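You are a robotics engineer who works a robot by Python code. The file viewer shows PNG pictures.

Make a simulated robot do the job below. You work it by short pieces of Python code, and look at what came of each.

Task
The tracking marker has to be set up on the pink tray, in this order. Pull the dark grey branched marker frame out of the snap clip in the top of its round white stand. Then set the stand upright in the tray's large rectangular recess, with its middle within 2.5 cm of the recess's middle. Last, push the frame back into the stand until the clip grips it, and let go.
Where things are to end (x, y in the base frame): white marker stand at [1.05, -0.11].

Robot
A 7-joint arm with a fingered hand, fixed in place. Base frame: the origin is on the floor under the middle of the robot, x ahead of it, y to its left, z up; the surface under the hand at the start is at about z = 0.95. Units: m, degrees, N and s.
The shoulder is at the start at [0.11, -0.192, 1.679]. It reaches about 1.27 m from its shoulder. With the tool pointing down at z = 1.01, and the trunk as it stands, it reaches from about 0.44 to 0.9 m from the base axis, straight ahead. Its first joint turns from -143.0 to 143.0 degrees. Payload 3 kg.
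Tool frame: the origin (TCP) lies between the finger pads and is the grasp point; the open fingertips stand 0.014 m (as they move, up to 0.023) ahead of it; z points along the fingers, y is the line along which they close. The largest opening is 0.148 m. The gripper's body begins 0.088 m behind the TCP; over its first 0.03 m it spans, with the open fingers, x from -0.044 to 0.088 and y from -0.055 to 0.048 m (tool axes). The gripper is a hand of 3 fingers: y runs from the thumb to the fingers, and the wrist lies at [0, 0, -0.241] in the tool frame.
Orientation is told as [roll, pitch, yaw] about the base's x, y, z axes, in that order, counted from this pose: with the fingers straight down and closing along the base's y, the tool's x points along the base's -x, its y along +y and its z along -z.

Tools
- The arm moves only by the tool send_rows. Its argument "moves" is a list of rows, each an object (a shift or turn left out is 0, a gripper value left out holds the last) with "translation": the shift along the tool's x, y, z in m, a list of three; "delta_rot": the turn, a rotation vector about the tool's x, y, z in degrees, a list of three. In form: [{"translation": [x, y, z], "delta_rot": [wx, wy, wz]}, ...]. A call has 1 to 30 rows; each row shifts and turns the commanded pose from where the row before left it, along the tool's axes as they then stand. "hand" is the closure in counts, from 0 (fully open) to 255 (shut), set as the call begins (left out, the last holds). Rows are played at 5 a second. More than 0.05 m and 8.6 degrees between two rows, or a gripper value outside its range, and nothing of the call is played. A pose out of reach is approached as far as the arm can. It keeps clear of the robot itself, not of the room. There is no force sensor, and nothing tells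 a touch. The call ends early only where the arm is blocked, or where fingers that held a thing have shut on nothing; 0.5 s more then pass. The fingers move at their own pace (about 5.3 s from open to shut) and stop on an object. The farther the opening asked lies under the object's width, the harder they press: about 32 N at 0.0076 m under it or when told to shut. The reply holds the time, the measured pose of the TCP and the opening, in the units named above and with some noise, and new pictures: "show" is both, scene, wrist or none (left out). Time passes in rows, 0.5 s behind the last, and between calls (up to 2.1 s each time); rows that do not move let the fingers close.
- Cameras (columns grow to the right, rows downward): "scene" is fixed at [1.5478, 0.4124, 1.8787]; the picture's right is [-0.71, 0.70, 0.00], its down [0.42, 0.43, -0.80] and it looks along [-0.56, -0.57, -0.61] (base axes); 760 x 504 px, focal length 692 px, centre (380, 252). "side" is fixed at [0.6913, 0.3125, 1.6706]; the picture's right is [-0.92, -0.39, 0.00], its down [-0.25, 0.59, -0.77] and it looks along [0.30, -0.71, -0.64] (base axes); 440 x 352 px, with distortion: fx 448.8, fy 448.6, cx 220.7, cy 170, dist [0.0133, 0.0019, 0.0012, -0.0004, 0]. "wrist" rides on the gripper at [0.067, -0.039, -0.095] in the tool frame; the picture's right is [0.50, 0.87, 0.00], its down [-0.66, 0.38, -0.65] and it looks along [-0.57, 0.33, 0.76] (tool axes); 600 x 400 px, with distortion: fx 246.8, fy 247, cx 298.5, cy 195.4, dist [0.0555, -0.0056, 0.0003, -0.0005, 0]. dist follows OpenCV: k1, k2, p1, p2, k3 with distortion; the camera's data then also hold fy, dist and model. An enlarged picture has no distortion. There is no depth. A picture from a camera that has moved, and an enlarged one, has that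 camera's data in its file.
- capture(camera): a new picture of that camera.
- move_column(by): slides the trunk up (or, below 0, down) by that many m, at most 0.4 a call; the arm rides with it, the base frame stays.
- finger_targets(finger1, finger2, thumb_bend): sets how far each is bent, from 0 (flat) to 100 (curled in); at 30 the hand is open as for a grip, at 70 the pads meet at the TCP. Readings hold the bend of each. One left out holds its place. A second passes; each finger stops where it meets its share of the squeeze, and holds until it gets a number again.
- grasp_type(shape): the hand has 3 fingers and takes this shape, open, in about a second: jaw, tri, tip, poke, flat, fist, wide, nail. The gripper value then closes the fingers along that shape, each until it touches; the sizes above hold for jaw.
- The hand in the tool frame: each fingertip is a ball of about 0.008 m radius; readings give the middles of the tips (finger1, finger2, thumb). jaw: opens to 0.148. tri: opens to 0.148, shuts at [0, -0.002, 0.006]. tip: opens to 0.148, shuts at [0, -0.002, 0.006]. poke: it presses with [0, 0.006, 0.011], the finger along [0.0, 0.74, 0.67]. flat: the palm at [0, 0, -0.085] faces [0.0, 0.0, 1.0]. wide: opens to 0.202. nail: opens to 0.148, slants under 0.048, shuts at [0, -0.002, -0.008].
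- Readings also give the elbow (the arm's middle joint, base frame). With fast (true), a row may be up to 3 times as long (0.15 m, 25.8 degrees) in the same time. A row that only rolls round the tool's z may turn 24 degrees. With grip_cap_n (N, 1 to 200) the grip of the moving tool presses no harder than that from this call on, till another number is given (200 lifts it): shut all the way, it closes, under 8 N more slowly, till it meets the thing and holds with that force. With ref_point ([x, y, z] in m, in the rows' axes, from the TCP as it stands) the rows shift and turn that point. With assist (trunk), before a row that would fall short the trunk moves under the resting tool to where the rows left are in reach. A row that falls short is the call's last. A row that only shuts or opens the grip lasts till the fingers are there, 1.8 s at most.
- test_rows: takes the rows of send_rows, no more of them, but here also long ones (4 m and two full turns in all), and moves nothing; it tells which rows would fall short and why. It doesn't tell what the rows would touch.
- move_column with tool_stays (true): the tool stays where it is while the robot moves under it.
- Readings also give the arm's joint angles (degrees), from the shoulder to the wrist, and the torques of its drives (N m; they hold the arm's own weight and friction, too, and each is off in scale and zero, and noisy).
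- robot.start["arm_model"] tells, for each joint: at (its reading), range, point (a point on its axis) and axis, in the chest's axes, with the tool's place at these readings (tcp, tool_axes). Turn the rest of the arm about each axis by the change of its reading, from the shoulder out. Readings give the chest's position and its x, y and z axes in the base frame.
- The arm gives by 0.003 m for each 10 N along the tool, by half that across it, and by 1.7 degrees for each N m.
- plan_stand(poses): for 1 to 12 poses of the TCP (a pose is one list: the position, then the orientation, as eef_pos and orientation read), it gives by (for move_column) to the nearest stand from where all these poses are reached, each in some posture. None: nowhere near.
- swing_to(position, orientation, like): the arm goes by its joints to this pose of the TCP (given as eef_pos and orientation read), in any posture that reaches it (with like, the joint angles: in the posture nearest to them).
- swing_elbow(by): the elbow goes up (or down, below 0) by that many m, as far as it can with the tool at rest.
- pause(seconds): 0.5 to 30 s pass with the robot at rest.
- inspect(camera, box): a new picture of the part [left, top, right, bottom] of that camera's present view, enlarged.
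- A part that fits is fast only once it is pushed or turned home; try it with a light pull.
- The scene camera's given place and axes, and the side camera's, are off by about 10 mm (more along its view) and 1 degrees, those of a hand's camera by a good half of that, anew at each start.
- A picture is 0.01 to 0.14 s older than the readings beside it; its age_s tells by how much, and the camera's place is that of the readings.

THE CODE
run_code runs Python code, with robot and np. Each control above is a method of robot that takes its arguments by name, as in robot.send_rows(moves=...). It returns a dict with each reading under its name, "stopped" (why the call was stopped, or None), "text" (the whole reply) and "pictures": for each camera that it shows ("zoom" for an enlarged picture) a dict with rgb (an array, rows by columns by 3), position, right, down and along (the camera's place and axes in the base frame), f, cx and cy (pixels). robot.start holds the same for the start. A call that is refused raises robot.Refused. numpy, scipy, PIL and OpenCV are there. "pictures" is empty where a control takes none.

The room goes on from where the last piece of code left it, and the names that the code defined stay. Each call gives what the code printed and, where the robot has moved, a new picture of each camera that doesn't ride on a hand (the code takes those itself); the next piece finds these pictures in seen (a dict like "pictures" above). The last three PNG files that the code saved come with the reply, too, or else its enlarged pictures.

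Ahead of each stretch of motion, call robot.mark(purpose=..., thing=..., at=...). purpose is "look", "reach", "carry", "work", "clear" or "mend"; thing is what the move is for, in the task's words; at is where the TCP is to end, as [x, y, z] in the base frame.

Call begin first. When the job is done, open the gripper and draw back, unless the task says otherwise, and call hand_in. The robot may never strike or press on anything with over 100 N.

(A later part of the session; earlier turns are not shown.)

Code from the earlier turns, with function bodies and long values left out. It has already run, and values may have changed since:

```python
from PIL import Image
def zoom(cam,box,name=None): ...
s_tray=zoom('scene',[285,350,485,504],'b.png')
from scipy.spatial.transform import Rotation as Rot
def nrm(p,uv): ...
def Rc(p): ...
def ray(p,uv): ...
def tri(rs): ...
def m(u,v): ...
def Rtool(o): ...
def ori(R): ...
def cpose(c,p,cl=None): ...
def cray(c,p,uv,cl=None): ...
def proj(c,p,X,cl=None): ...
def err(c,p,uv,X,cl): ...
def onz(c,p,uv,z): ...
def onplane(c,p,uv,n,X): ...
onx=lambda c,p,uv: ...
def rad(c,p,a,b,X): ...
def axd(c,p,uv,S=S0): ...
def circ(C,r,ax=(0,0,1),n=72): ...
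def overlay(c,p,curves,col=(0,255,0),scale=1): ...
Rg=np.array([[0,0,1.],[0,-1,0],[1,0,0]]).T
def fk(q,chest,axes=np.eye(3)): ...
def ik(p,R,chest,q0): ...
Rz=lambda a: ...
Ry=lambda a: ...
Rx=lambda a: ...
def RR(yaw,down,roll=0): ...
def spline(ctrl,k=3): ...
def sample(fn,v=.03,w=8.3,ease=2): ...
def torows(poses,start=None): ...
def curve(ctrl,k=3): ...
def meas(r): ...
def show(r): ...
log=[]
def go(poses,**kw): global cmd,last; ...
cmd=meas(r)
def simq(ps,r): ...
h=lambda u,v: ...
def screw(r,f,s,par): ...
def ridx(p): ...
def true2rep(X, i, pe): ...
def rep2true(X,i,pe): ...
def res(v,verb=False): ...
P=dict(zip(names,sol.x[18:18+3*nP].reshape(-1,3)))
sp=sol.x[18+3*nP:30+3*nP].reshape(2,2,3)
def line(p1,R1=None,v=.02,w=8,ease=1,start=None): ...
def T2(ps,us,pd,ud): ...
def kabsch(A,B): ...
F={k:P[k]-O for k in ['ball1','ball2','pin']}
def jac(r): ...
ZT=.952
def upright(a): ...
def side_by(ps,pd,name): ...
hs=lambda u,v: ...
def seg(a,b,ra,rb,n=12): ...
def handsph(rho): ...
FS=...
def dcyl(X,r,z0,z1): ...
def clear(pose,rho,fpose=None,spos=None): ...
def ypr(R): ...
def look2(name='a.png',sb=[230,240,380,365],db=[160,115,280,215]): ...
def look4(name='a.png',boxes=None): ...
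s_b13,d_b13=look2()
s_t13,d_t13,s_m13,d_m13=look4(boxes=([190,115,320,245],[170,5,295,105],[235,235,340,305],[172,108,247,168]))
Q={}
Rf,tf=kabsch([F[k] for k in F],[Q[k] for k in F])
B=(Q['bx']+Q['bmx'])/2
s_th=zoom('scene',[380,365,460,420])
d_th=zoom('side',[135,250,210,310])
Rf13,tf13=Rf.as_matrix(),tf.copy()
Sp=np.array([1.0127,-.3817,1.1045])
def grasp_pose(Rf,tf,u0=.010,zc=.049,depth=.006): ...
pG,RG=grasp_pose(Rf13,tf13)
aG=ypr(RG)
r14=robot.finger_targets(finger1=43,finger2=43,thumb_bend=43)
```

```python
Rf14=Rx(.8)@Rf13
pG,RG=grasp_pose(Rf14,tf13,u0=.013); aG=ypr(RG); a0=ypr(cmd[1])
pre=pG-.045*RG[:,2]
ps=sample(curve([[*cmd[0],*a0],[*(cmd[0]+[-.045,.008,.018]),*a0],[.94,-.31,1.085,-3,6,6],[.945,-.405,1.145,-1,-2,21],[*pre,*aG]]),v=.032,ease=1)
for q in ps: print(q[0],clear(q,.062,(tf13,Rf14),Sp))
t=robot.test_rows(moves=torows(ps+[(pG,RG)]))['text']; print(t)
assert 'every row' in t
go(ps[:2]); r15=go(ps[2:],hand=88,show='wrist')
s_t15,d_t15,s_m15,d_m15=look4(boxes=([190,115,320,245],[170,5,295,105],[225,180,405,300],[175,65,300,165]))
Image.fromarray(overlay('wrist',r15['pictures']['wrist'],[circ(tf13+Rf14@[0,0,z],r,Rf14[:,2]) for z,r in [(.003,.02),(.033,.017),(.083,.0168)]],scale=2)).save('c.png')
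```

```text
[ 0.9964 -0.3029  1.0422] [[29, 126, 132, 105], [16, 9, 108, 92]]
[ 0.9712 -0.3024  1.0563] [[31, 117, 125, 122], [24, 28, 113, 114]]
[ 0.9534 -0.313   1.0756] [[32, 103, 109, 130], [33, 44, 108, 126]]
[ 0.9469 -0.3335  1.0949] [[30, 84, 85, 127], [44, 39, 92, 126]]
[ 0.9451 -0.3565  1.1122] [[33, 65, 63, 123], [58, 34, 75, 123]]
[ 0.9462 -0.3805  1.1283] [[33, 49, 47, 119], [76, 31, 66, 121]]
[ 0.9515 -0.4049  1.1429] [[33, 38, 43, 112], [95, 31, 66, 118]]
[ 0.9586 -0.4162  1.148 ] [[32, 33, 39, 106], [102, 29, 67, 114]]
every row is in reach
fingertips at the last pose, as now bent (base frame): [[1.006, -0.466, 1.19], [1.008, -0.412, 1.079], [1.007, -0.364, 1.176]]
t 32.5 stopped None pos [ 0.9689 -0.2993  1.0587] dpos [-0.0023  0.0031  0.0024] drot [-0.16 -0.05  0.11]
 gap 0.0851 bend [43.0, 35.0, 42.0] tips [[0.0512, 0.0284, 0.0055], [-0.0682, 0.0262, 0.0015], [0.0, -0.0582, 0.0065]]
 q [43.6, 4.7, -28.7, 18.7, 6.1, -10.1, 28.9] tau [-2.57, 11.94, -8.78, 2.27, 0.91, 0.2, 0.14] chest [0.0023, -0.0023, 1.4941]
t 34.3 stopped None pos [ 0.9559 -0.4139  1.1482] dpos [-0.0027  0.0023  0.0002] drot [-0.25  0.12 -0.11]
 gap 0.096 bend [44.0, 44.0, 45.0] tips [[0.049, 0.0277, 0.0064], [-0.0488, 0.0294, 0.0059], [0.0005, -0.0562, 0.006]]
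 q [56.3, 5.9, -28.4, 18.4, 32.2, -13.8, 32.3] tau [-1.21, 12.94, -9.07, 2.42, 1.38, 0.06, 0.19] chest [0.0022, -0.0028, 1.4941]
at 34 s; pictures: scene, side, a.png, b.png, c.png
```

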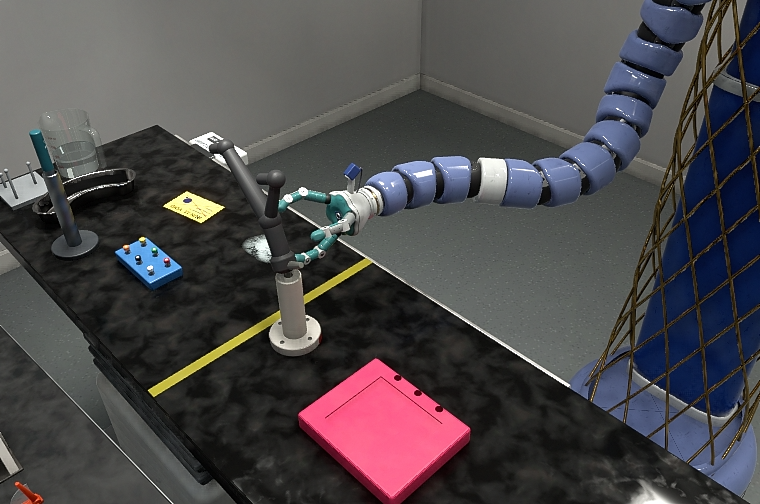

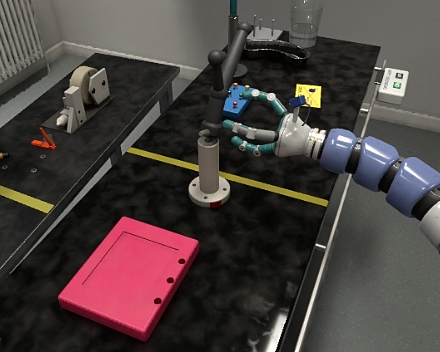

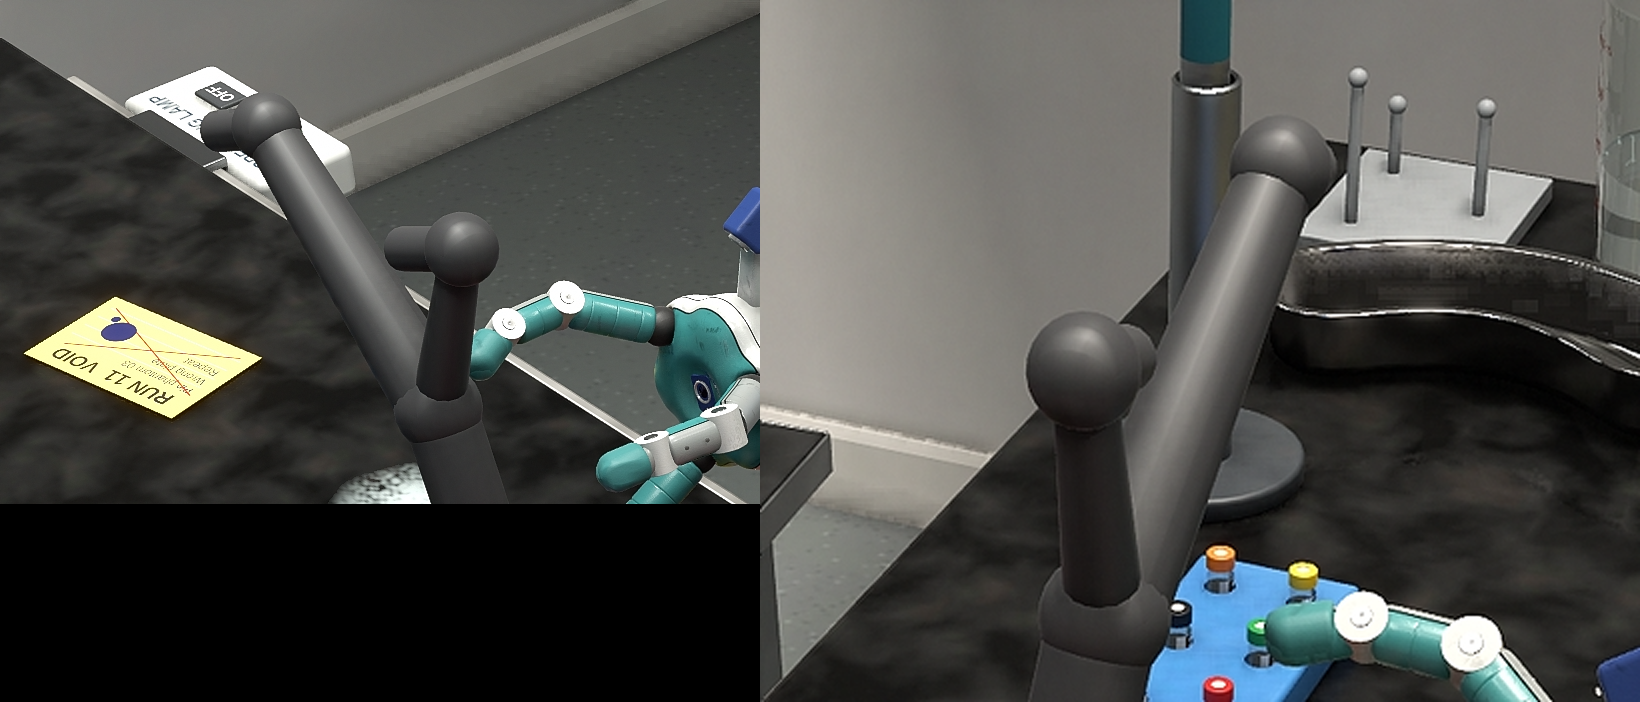

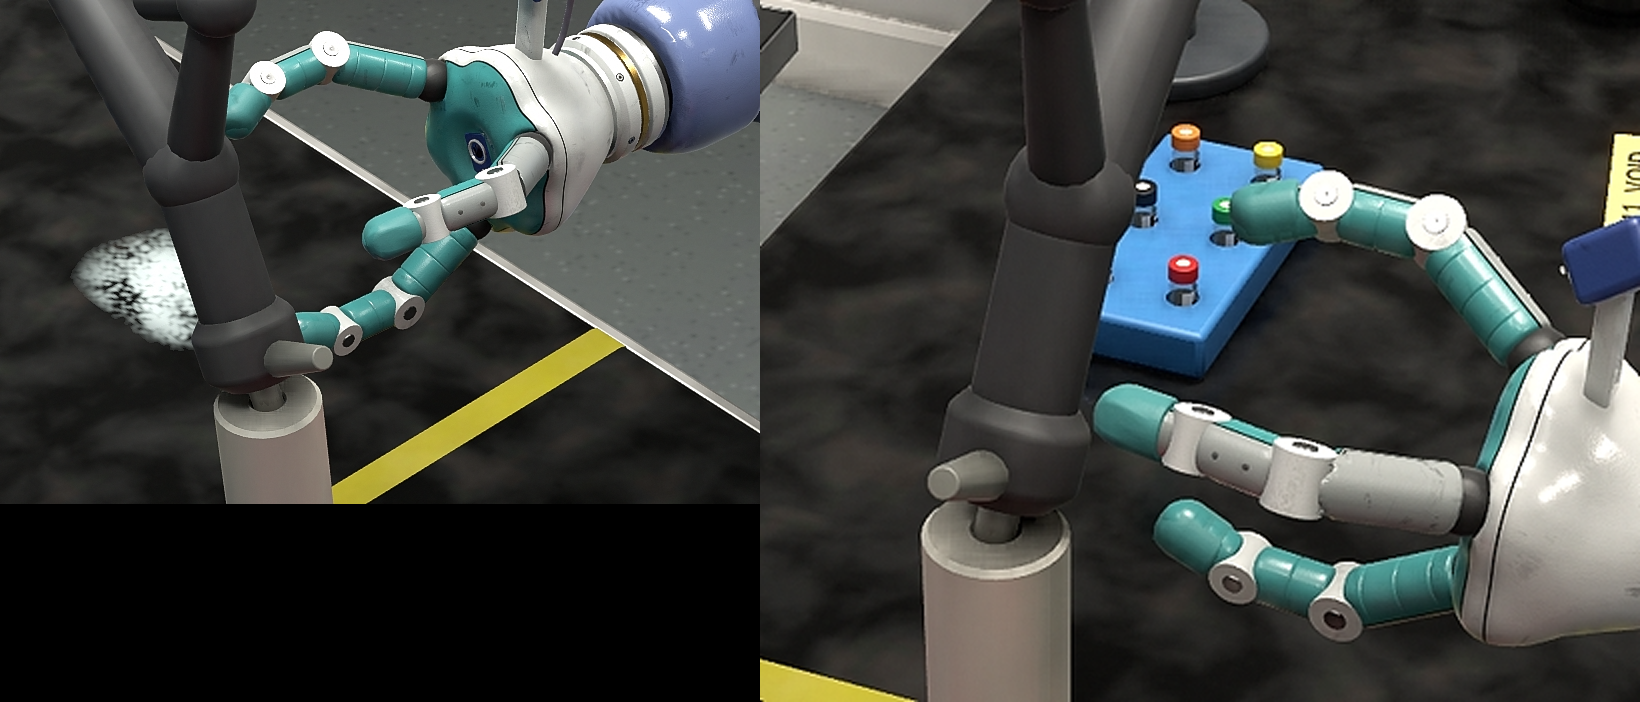

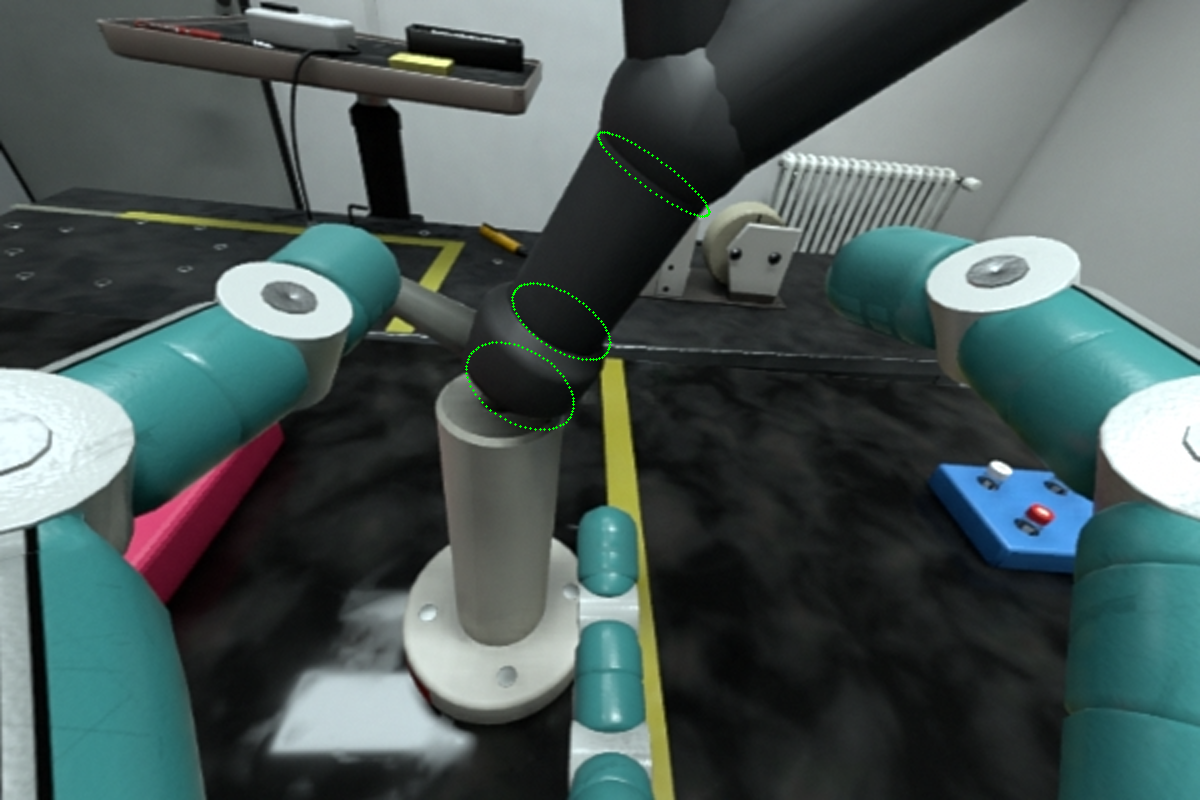

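```python
def fpose(d):
    Q={}
    for k,a in d.items():
        Q[k],e=T2(*a); print(k,Q[k],e)
    R,t=kabsch([F[k] for k in F],[Q[k] for k in F]); print('ypr',R.as_euler('ZYX',degrees=True),'origin',t,'axis',R.as_matrix()[:,2],'fit',np.round([np.linalg.norm(R.apply(F[k])+t-Q[k])*1000 for k in F],1))
    return t,R.as_matrix()
tf15,Rf15=fpose(dict(ball1=(s_t15,(266.5,128),d_t15,hs(1282,166.5)),ball2=(s_t15,(461.5,249),d_t15,hs(1084.5,371)),pin=(s_m15,(321,359),d_m15,hs(944,483))))
p,R=meas(r15)
print(T2(s_m15,(266,79),d_m15,hs(1326,196)),screw(r15,0,-1,sp[1,0])); print(T2(s_m15,(348,341),d_m15,hs(1232,584)),screw(r15,1,1,sp[1,0])); print(T2(s_m15,(422,202),d_m15,hs(1202,410)),screw(r15,2,1,sp[1,0]))
Rp=Rx(.6)@Rf15
pG,RG=grasp_pose(Rp,tf15,u0=.011)
off=p-cmd[0]; print(pG,off)
for s in np.linspace(0,1,6): print(clear((p+(pG-p)*s,RG),.056,(tf15,Rp),Sp))
```

```text
ball1 [ 0.9999 -0.5455  1.2865] 0.72
ball2 [ 1.0016 -0.4007  1.287 ] 0.02
pin [ 1.0109 -0.3437  1.1477] 0.14
ypr [-0.697  -3.6181 25.0006] origin [ 1.0127 -0.3861  1.1116] axis [-0.0623 -0.4219  0.9045] fit [0.6 1.1 0.6]
(array([ 0.9403, -0.4624,  1.1923]), np.float64(0.08)) [ 0.9382 -0.458   1.1939]
(array([ 0.9472, -0.412 ,  1.0822]), np.float64(0.05)) [ 0.9448 -0.4109  1.0828]
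(array([ 0.9403, -0.3617,  1.1797]), np.float64(0.37)) [ 0.9401 -0.3603  1.1832]
[ 1.0039 -0.4171  1.1505] [-0.0027  0.0023  0.0002]
[[32, 30, 40, 109], [96, 29, 67, 116]]
[[24, 23, 34, 99], [93, 22, 64, 107]]
[[18, 17, 29, 90], [91, 16, 62, 98]]
[[12, 12, 24, 80], [90, 12, 61, 89]]
[[9, 9, 20, 71], [89, 9, 61, 80]]
[[8, 8, 19, 61], [89, 8, 61, 72]]
at 34 s; pictures: none, as the robot has not moved
```

```python
robot.mark(purpose='reach',thing='dark grey branched marker frame',at=pG.tolist())
r16=go(line(pG+[.001,-.0005,.001],RG,v=.018),hand=112,grip_cap_n=20)
r17=robot.finger_targets(finger1=59.5,finger2=54,thumb_bend=68); show(r17); log.append(r17)
```

```text
t 35.7 stopped None pos [ 1.0032 -0.4161  1.1528] dpos [-0.0017  0.0015  0.0013] drot [-0.24  0.04  0.12]
 gap 0.0827 bend [48.0, 48.0, 47.0] tips [[0.0424, 0.0247, 0.0062], [-0.0426, 0.0249, 0.0063], [-0.0006, -0.0494, 0.0049]]
 q [58.1, 9.0, -27.3, 14.4, 40.2, -10.5, 31.0] tau [-1.29, 13.79, -9.82, 3.69, 1.09, -0.04, 0.13] chest [0.0028, -0.0035, 1.495]
t 37.0 stopped None pos [ 1.0035 -0.4138  1.1542] dpos [-0.0014  0.0038  0.0027] drot [-0.03  0.05  0.13]
 gap 0.0455 bend [52.0, 53.0, 64.0] tips [[0.0325, 0.0248, 0.007], [-0.0346, 0.0185, 0.0052], [0.0008, -0.0264, 0.01]]
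 q [58.2, 9.0, -27.3, 14.3, 40.2, -10.4, 31.1] tau [-0.25, 10.55, -6.45, 1.27, 0.61, 0.78, 0.03] chest [0.0024, -0.0033, 1.495]
at 37 s; pictures: scene, side
```

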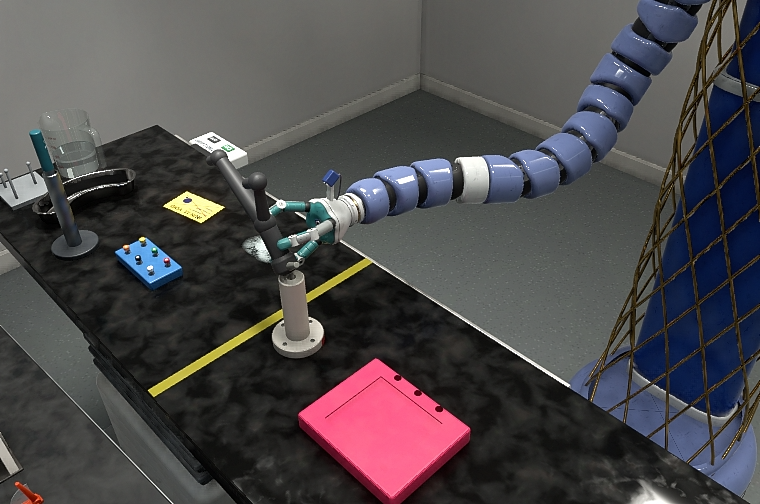

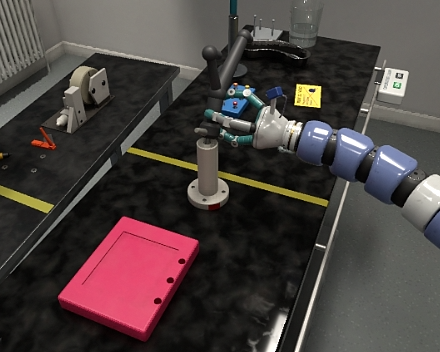

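```python
s_t17,d_t17,s_m17,d_m17=look4(boxes=([190,115,320,245],[170,5,295,105],[220,195,370,295],[175,75,275,155]))
def wrist(name='c.png'):
    w=robot.capture(camera='wrist')['pictures']['wrist']; Image.fromarray(w['rgb']).resize((1200,800),Image.LANCZOS).save(name); return w
w17=wrist()
```

```text
at 37 s; pictures: a.png, b.png, c.png
```

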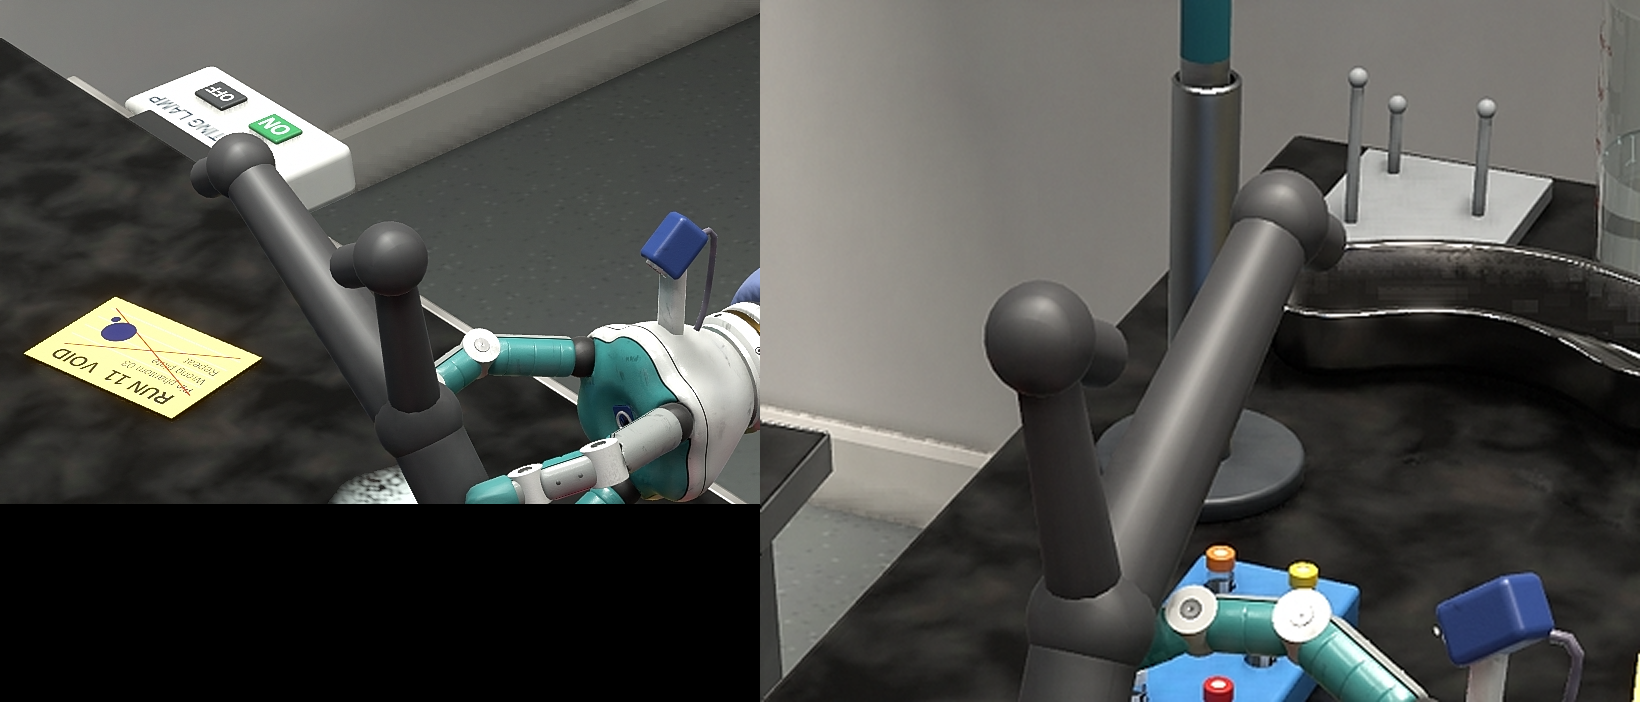

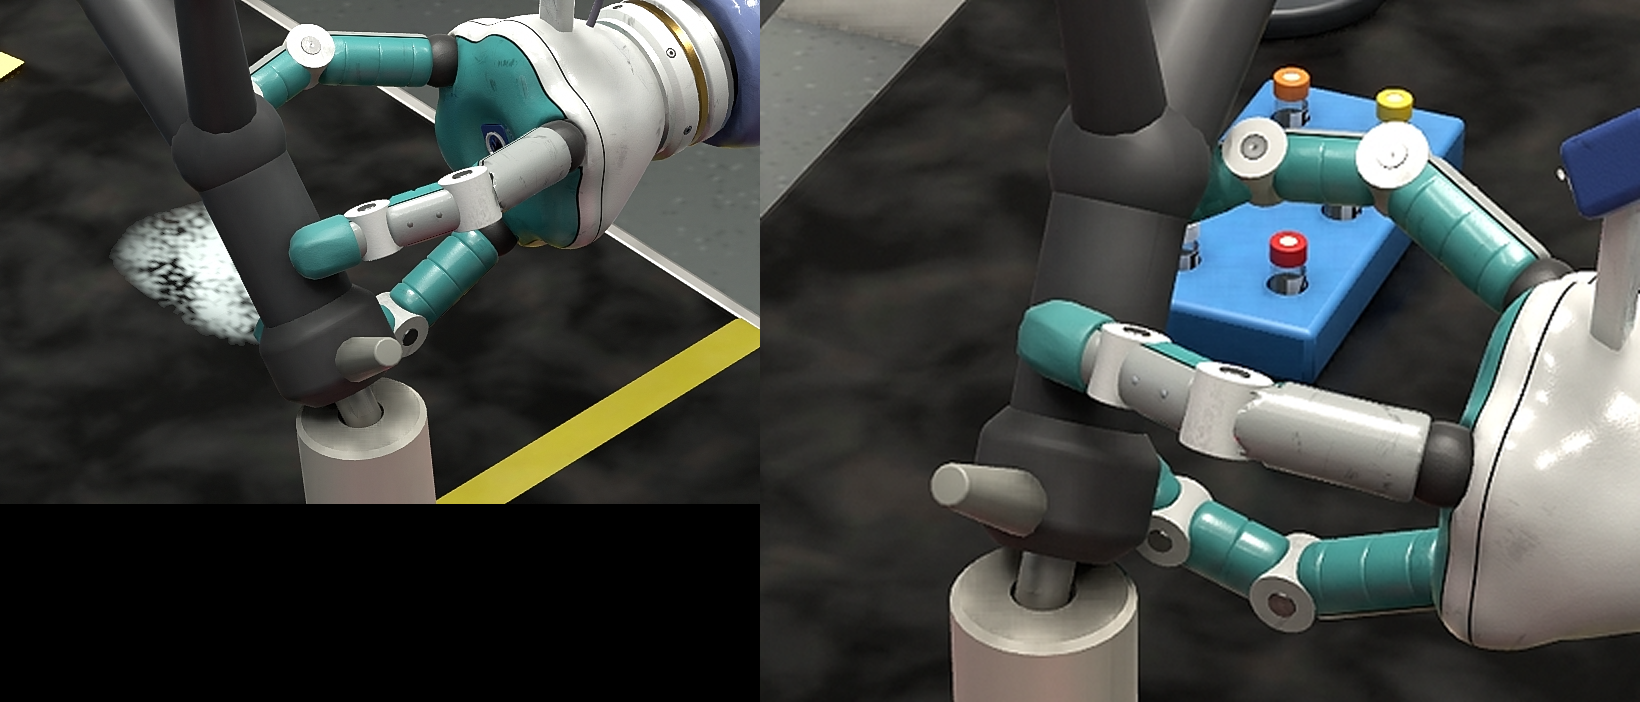

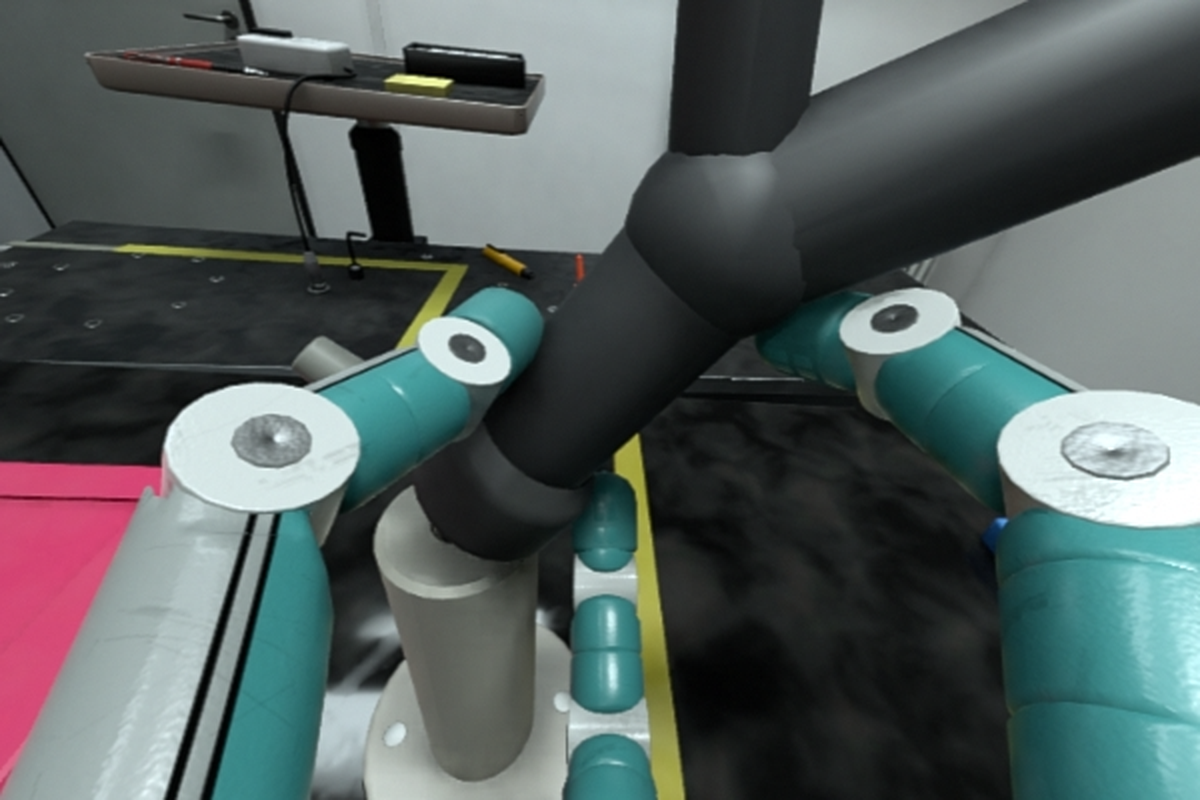

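```python
tf17,Rf17=fpose(dict(ball1=(s_t17,(240.5,166),d_t17,hs(1280,218)),ball2=(s_t17,(390.5,258),d_t17,hs(1040.5,338)),pin=(s_m17,(387.5,352),d_m17,hs(950,486))))
p,R=meas(r17); print('in tool',R.T@(tf17-p),R.T@Rf17)
print('hole',T2(s_m17,(362,414),d_m17,hs(1044,594)))
print('tips in frame',[Rf17.T@(p+R@t-tf17) for t in r17['fingertips']])
print('peg tip',tf17-.0155*Rf17[:,2])
s_b17,d_b17=look2(sb=[230,255,380,365],db=[150,125,265,217])
```

```text
ball1 [ 1.0062 -0.563   1.2624] 0.54
ball2 [ 1.0234 -0.4209  1.2834] 0.03
pin [ 1.02   -0.3431  1.1542] 0.14
ypr [-6.1689  5.099  33.2864] origin [ 1.0124 -0.3795  1.1124] axis [ 0.0149 -0.5536  0.8326] fit [0.4 0.9 0.6]
in tool [-0.053  -0.0128  0.0059] [[-0.0939  0.1278  0.9873]
 [ 0.1519 -0.9783  0.1411]
 [ 0.9839  0.1632  0.0724]]
hole (array([ 1.0117, -0.3742,  1.1044]), np.float64(0.06))
tips in frame [array([-0.0012, -0.0257,  0.0898]), array([ 0.0023, -0.0284,  0.0225]), array([-0.0031,  0.0208,  0.0515])]
peg tip [ 1.0122 -0.3709  1.0995]
at 37 s; pictures: a.png
```

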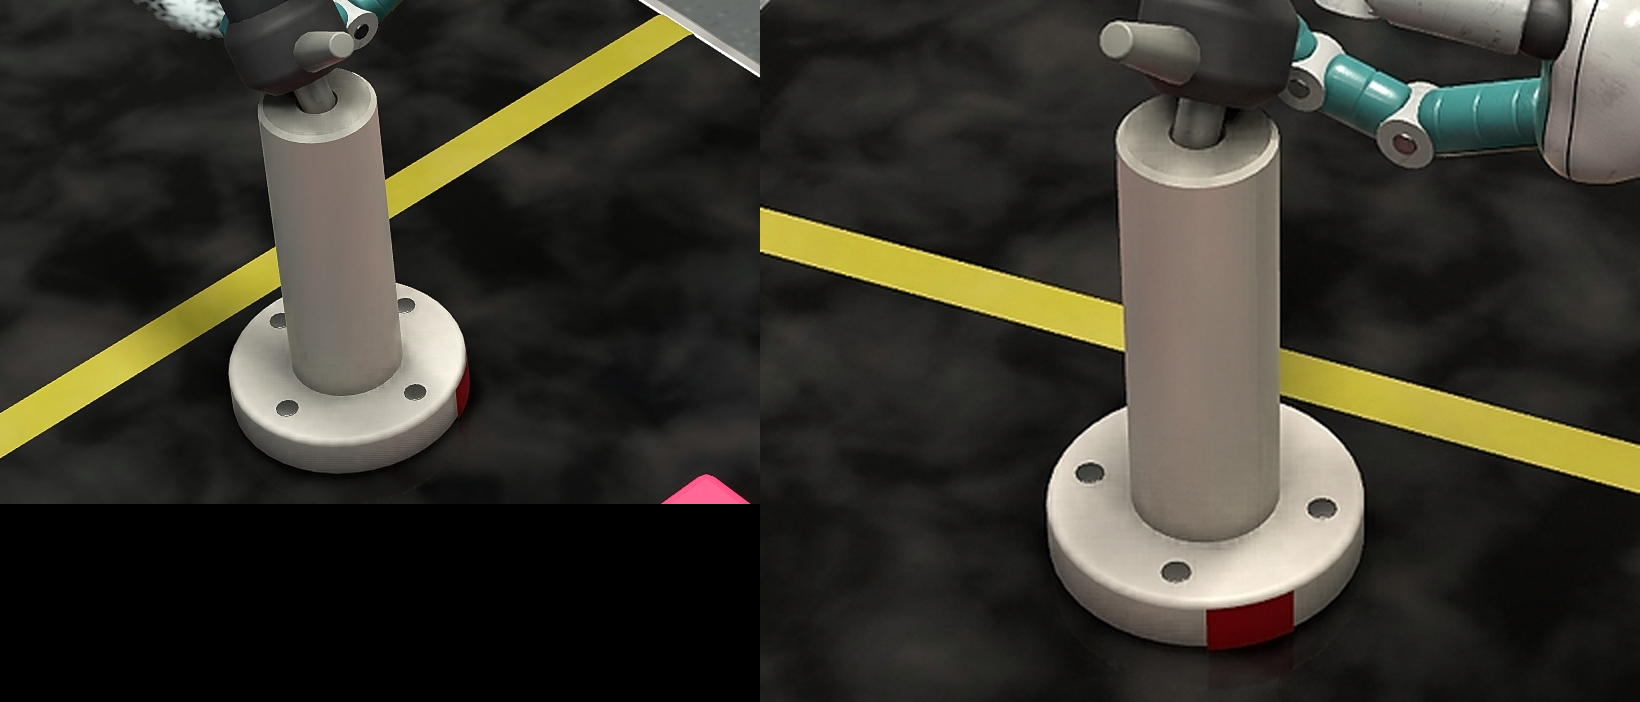

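```python
hole=np.array([1.0117,-.3742,1.1044])
c0=cmd; spl=spline([[0,0,0],[0,.004,-6],[0,.012,-12],[-.004,.035,-14]])
def fn(t):
    dy,dz,a=spl(t); dR=Rx(a); return hole+dR@(c0[0]-hole)+[0,dy,dz],dR@c0[1]
ps=sample(fn,v=.008,w=2.5,ease=1); print(len(ps),ps[-1][0])
robot.mark(purpose='work',thing='dark grey branched marker frame',at=ps[-1][0].tolist())
r18=go(ps)
s_t18,d_t18,s_m18,d_m18=look4(boxes=([190,100,320,230],[165,0,290,100],[225,205,360,295],[170,85,270,165]))
w18=wrist()
```

```text
8 [ 1.0049 -0.4089  1.1956]
t 39.8 stopped None pos [ 1.0023 -0.4071  1.1983] dpos [-0.0026  0.0018  0.0027] drot [-0.02  0.07  0.07]
 gap 0.0446 bend [52.0, 49.0, 65.0] tips [[0.0326, 0.0245, 0.0069], [-0.042, 0.0218, 0.0058], [0.0008, -0.0264, 0.01]]
 q [53.7, 9.3, -27.2, 16.8, 30.0, -11.9, 29.2] tau [-1.51, 15.92, -9.85, 3.37, 1.22, 0.54, 0.22] chest [0.0028, -0.0035, 1.495]
at 40 s; pictures: scene, side, a.png, b.png, c.png
```

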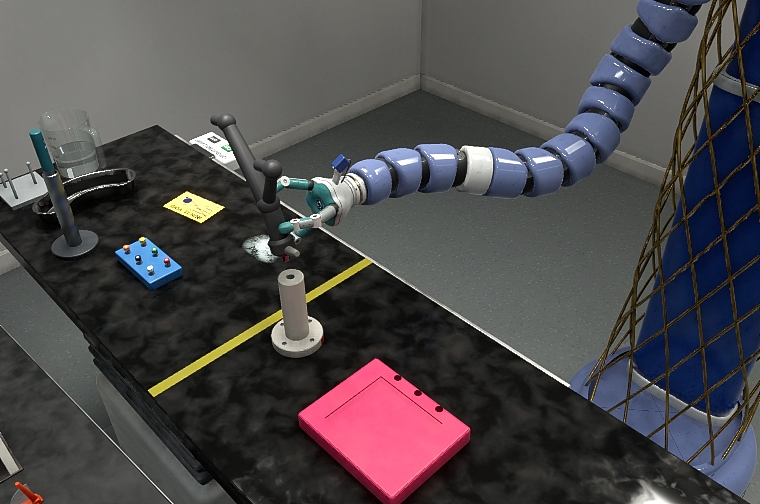

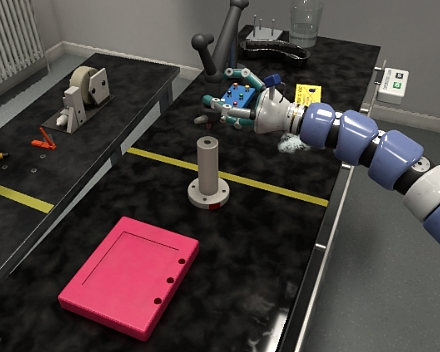

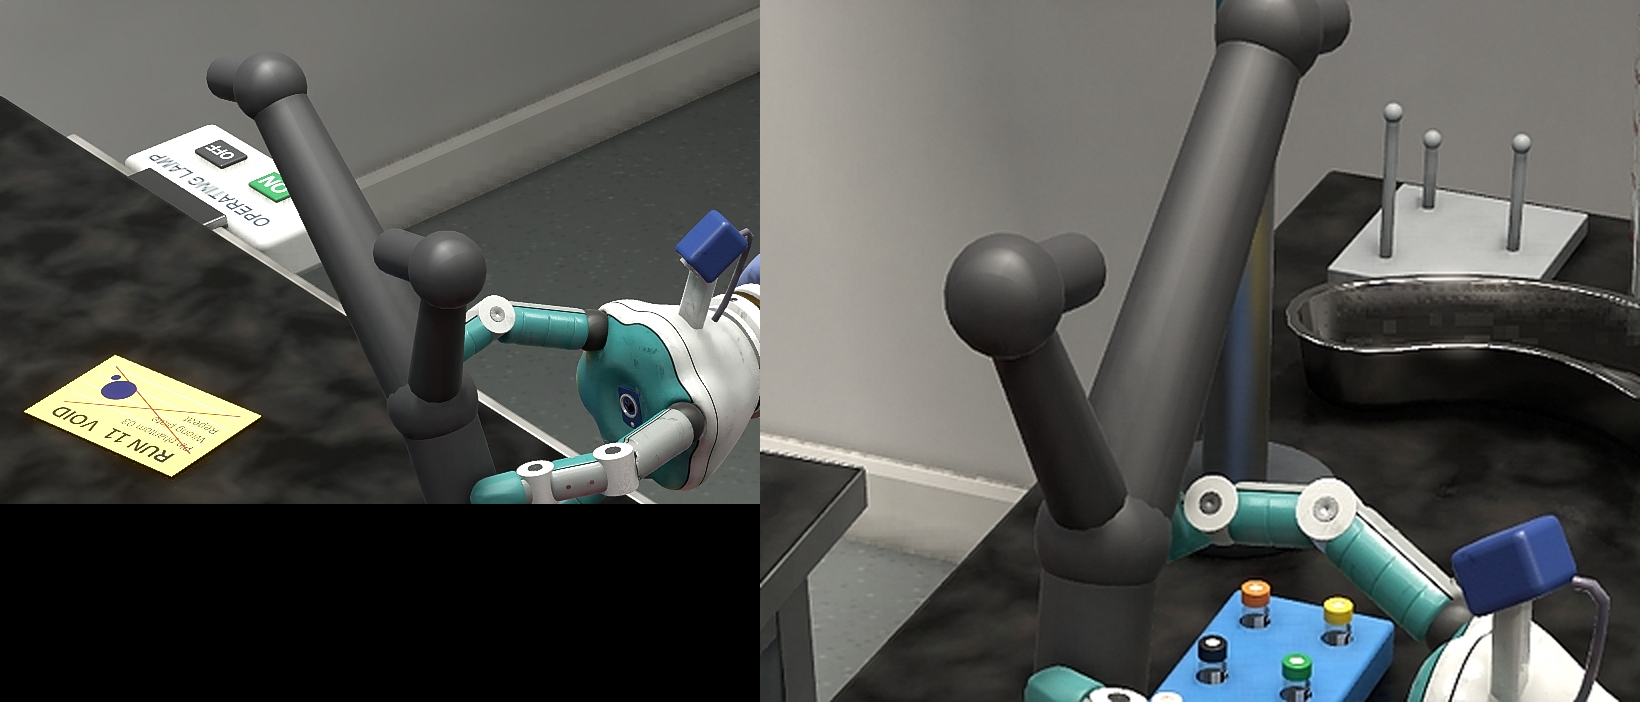

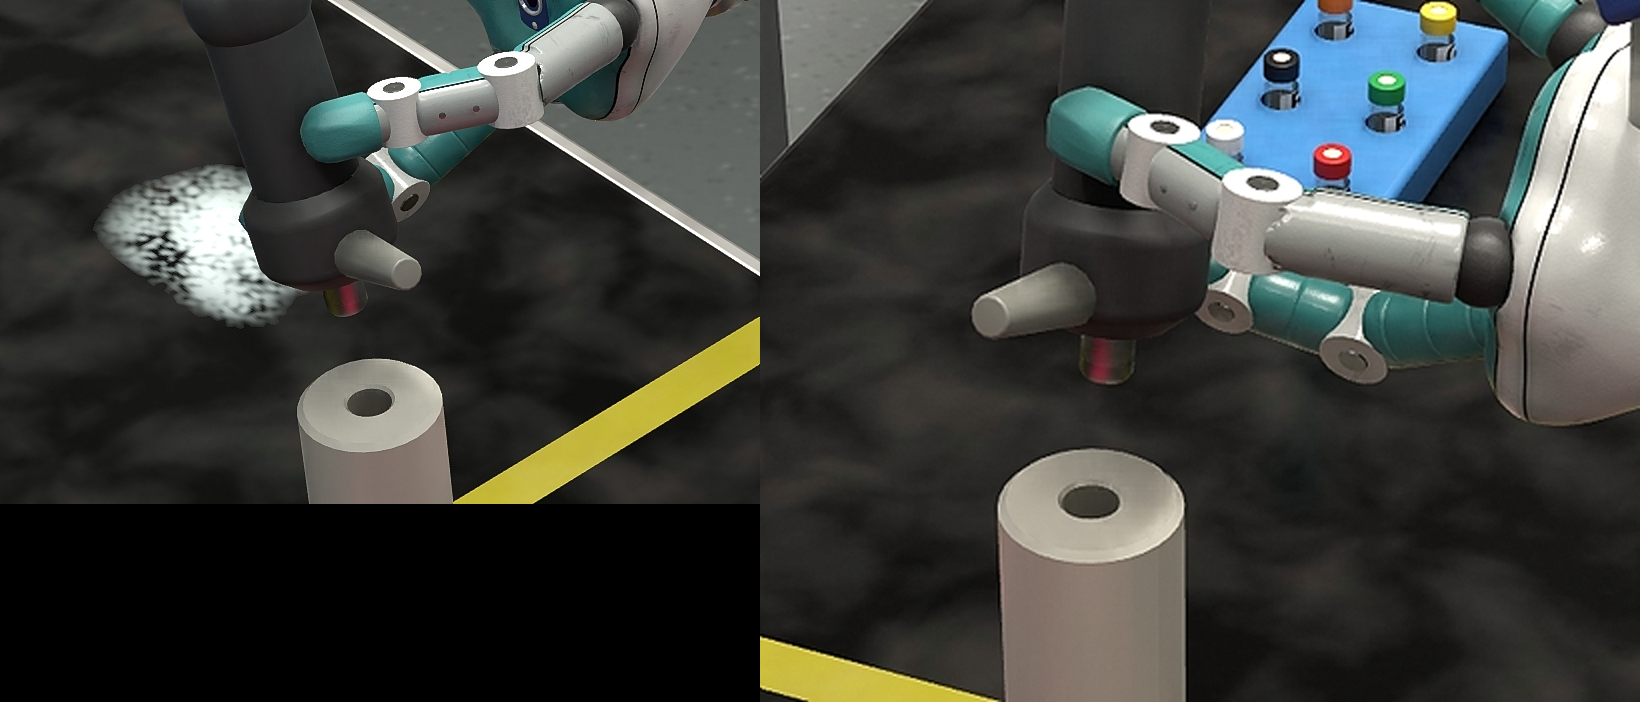

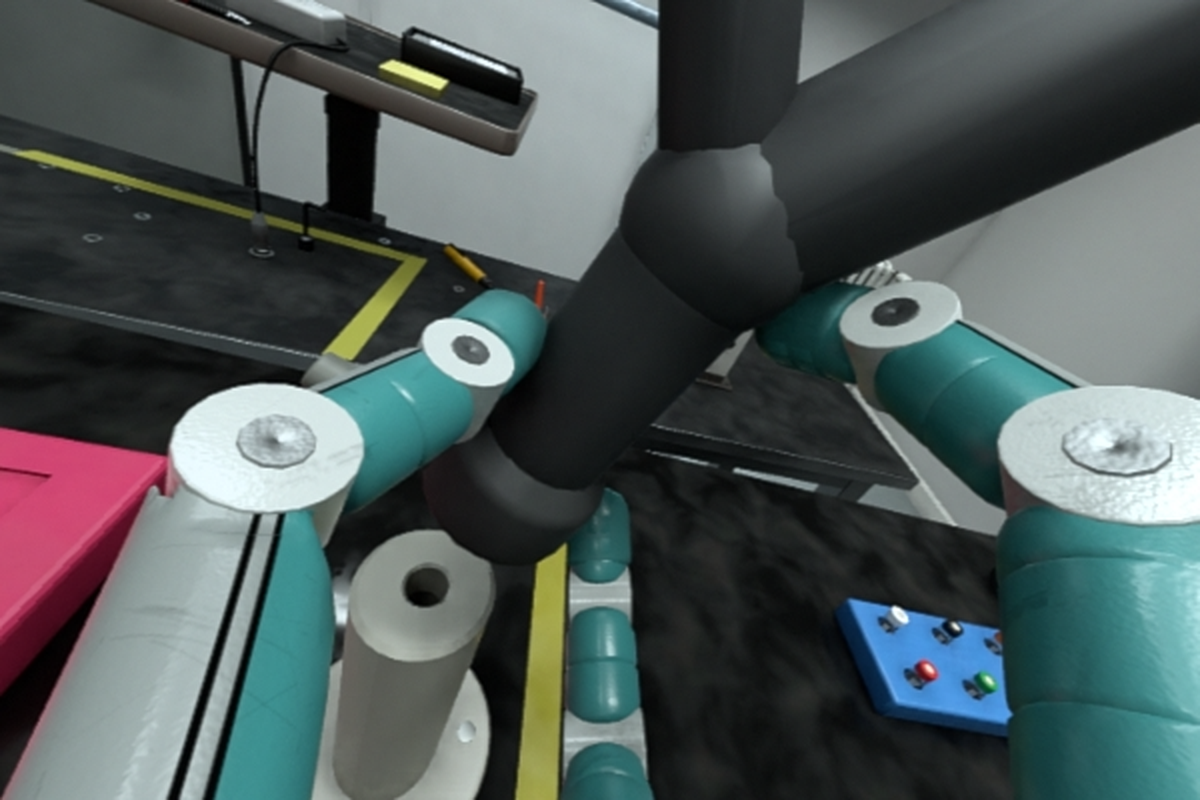

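```python
tf18,Rf18=fpose(dict(ball1=(s_t18,(271,87),d_t18,hs(1268,25)),ball2=(s_t18,(447.5,269.5),d_t18,hs(1004.5,294)),pin=(s_m18,(406,275),d_m18,hs(990,317))))
p,R=meas(r18); tin,Rin=R.T@(tf18-p),R.T@Rf18; print('in tool',tin,Rin)
hole,e=T2(s_m18,(369.5,402),d_m18,hs(1089.5,501)); print('hole',hole,e)
print('tips in frame',[Rf18.T@(p+R@t-tf18) for t in r18['fingertips']])
X,e=T2(s_m18,(346,305),d_m18,hs(1106,372)); print('peg',Rf18.T@(X-tf18),e)
cs=[circ(tf18+Rf18@[0,0,z],r,Rf18[:,2],n=30) for z,r in [(-.018,.0062),(0,.017),(.033,.017)]]+[circ(hole,.008,n=30)]
a=dict(s_m18); a['rgb']=overlay('scene',s_m18,cs); b=dict(d_m18); b['rgb']=overlay('side',d_m18,cs); side_by(a,b,'a.png')
# lying pose of the frame: its x axis down, top tipped 2 deg toward the table
def lying(c,yaw,lift=0):
    Rl=Rz(yaw)@Ry(92)@Rz(-.8); return np.array([c[0],c[1],ZT+.021+lift])-Rl@[0,0,.05],Rl
def tool_from_frame(fp): 
    R=fp[1]@Rin.T; return fp[0]-R@tin,R
def frame_from_tool(tp): return tp[0]+tp[1]@tin,tp[1]@Rin
def fclear(fp,spos):
    S=np.vstack([FS,[[0,0,.017,.0217],[0,0,-.012,.007]]]); X=fp[0]+S[:,:3]@fp[1].T; Y=X-spos
    return round((X[:,2]-S[:,3]-ZT).min()*1000),round((np.minimum(dcyl(Y,.0222,-.15,0),dcyl(Y,.0475,-.153,-.1337))-S[:,3]).min()*1000)
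for c,yw in [((.85,-.49),-30),((.84,-.49),-38)]:
    pL,RL=tool_from_frame(lying(c,yw,.012)); c0=cmd
    rv=Rot.from_matrix(RL@c0[1].T).as_rotvec()
    spl=spline([[*c0[0],0],[*(c0[0]+[-.015,-.045,-.01]),.2],[*(pL+[.05,-.01,.09]),.7],[*(pL+[0,0,.04]),1],[*pL,1]])
    fn=lambda t:(spl(t)[:3],Rot.from_rotvec(rv*spl(t)[3]).as_matrix()@c0[1])
    ps=sample(fn,v=.022,w=6,ease=2); print(len(ps),pL,RL[:,2]); print([fclear(frame_from_tool(q),hole) for q in ps])
    print(robot.test_rows(moves=torows(ps+[tool_from_frame(lying(c,yw,-.003))]))['text']); print(simq(ps,r18)[::3])
```

```text
ball1 [ 1.0061 -0.5171  1.3478] 0.72
ball2 [ 1.0227 -0.3759  1.3249] 0.34
pin [ 1.0188 -0.34    1.1782] 0.21
ypr [-7.2171  3.1987 15.8545] origin [ 1.0112 -0.3874  1.1494] axis [ 0.0189 -0.2778  0.9605] fit [0.5 0.9 0.6]
in tool [-0.0523 -0.0094  0.0059] [[-0.0898  0.0674  0.9937]
 [ 0.1505 -0.9853  0.0804]
 [ 0.9845  0.1568  0.0783]]
hole [ 1.0121 -0.3759  1.1046] 0.03
tips in frame [array([-0.0015, -0.0275,  0.0872]), array([ 0.0037, -0.0301,  0.0127]), array([-0.0033,  0.021 ,  0.0517])]
peg [-0.0001 -0.0004 -0.0125] 0.13
18 [ 0.849  -0.497   0.9941] [ 0.1095  0.1019 -0.9887]
[(175, 22), (171, 19), (165, 21), (158, 31), (150, 36), (141, 34), (133, 38), (124, 48), (115, 61), (107, 75), (97, 80), (87, 77), (77, 79), (66, 81), (51, 82), (33, 67), (19, 62), (12, 61)]
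every row is in reach
fingertips at the last pose, as now bent (base frame): [[0.867, -0.531, 0.973], [0.801, -0.496, 0.971], [0.859, -0.472, 0.975]]
[[ 64.  11. -29.  16.  25. -15.  36.   0.]
 [ 70.  11. -36.  17.  -6. -19.  55.   0.]
 [ 67.  13. -36.  19. -21. -27.  68.   0.]
 [ 66.  16. -35.  17. -27. -31.  79.   0.]
 [ 63.  18. -31.  15. -23. -36.  89.   0.]
 [ 56.  20. -24.  13. -16. -38.  95.   0.]]
19 [ 0.838  -0.4968  0.9941] [ 0.1226  0.0857 -0.9887]
[(175, 22), (172, 19), (166, 20), (160, 28), (152, 37), (145, 35), (137, 37), (128, 44), (120, 56), (112, 69), (104, 82), (94, 90), (85, 91), (75, 95), (64, 99), (50, 96), (32, 86), (19, 83), (12, 82)]
every row is in reach
fingertips at the last pose, as now bent (base frame): [[0.851, -0.534, 0.973], [0.791, -0.49, 0.97], [0.852, -0.474, 0.975]]
[[ 64.  11. -29.  16.  25. -14.  36.   0.]
 [ 69.  11. -36.  17.  -6. -19.  55.   0.]
 [ 65.  12. -36.  20. -22. -26.  68.   0.]
 [ 65.  14. -36.  19. -31. -31.  79.   0.]
 [ 64.  17. -33.  17. -31. -35.  89.   0.]
 [ 60.  19. -28.  15. -24. -39.  98.   0.]
 [ 56.  19. -25.  14. -20. -39. 100.   0.]]
at 40 s; pictures: scene, side, a.png
```

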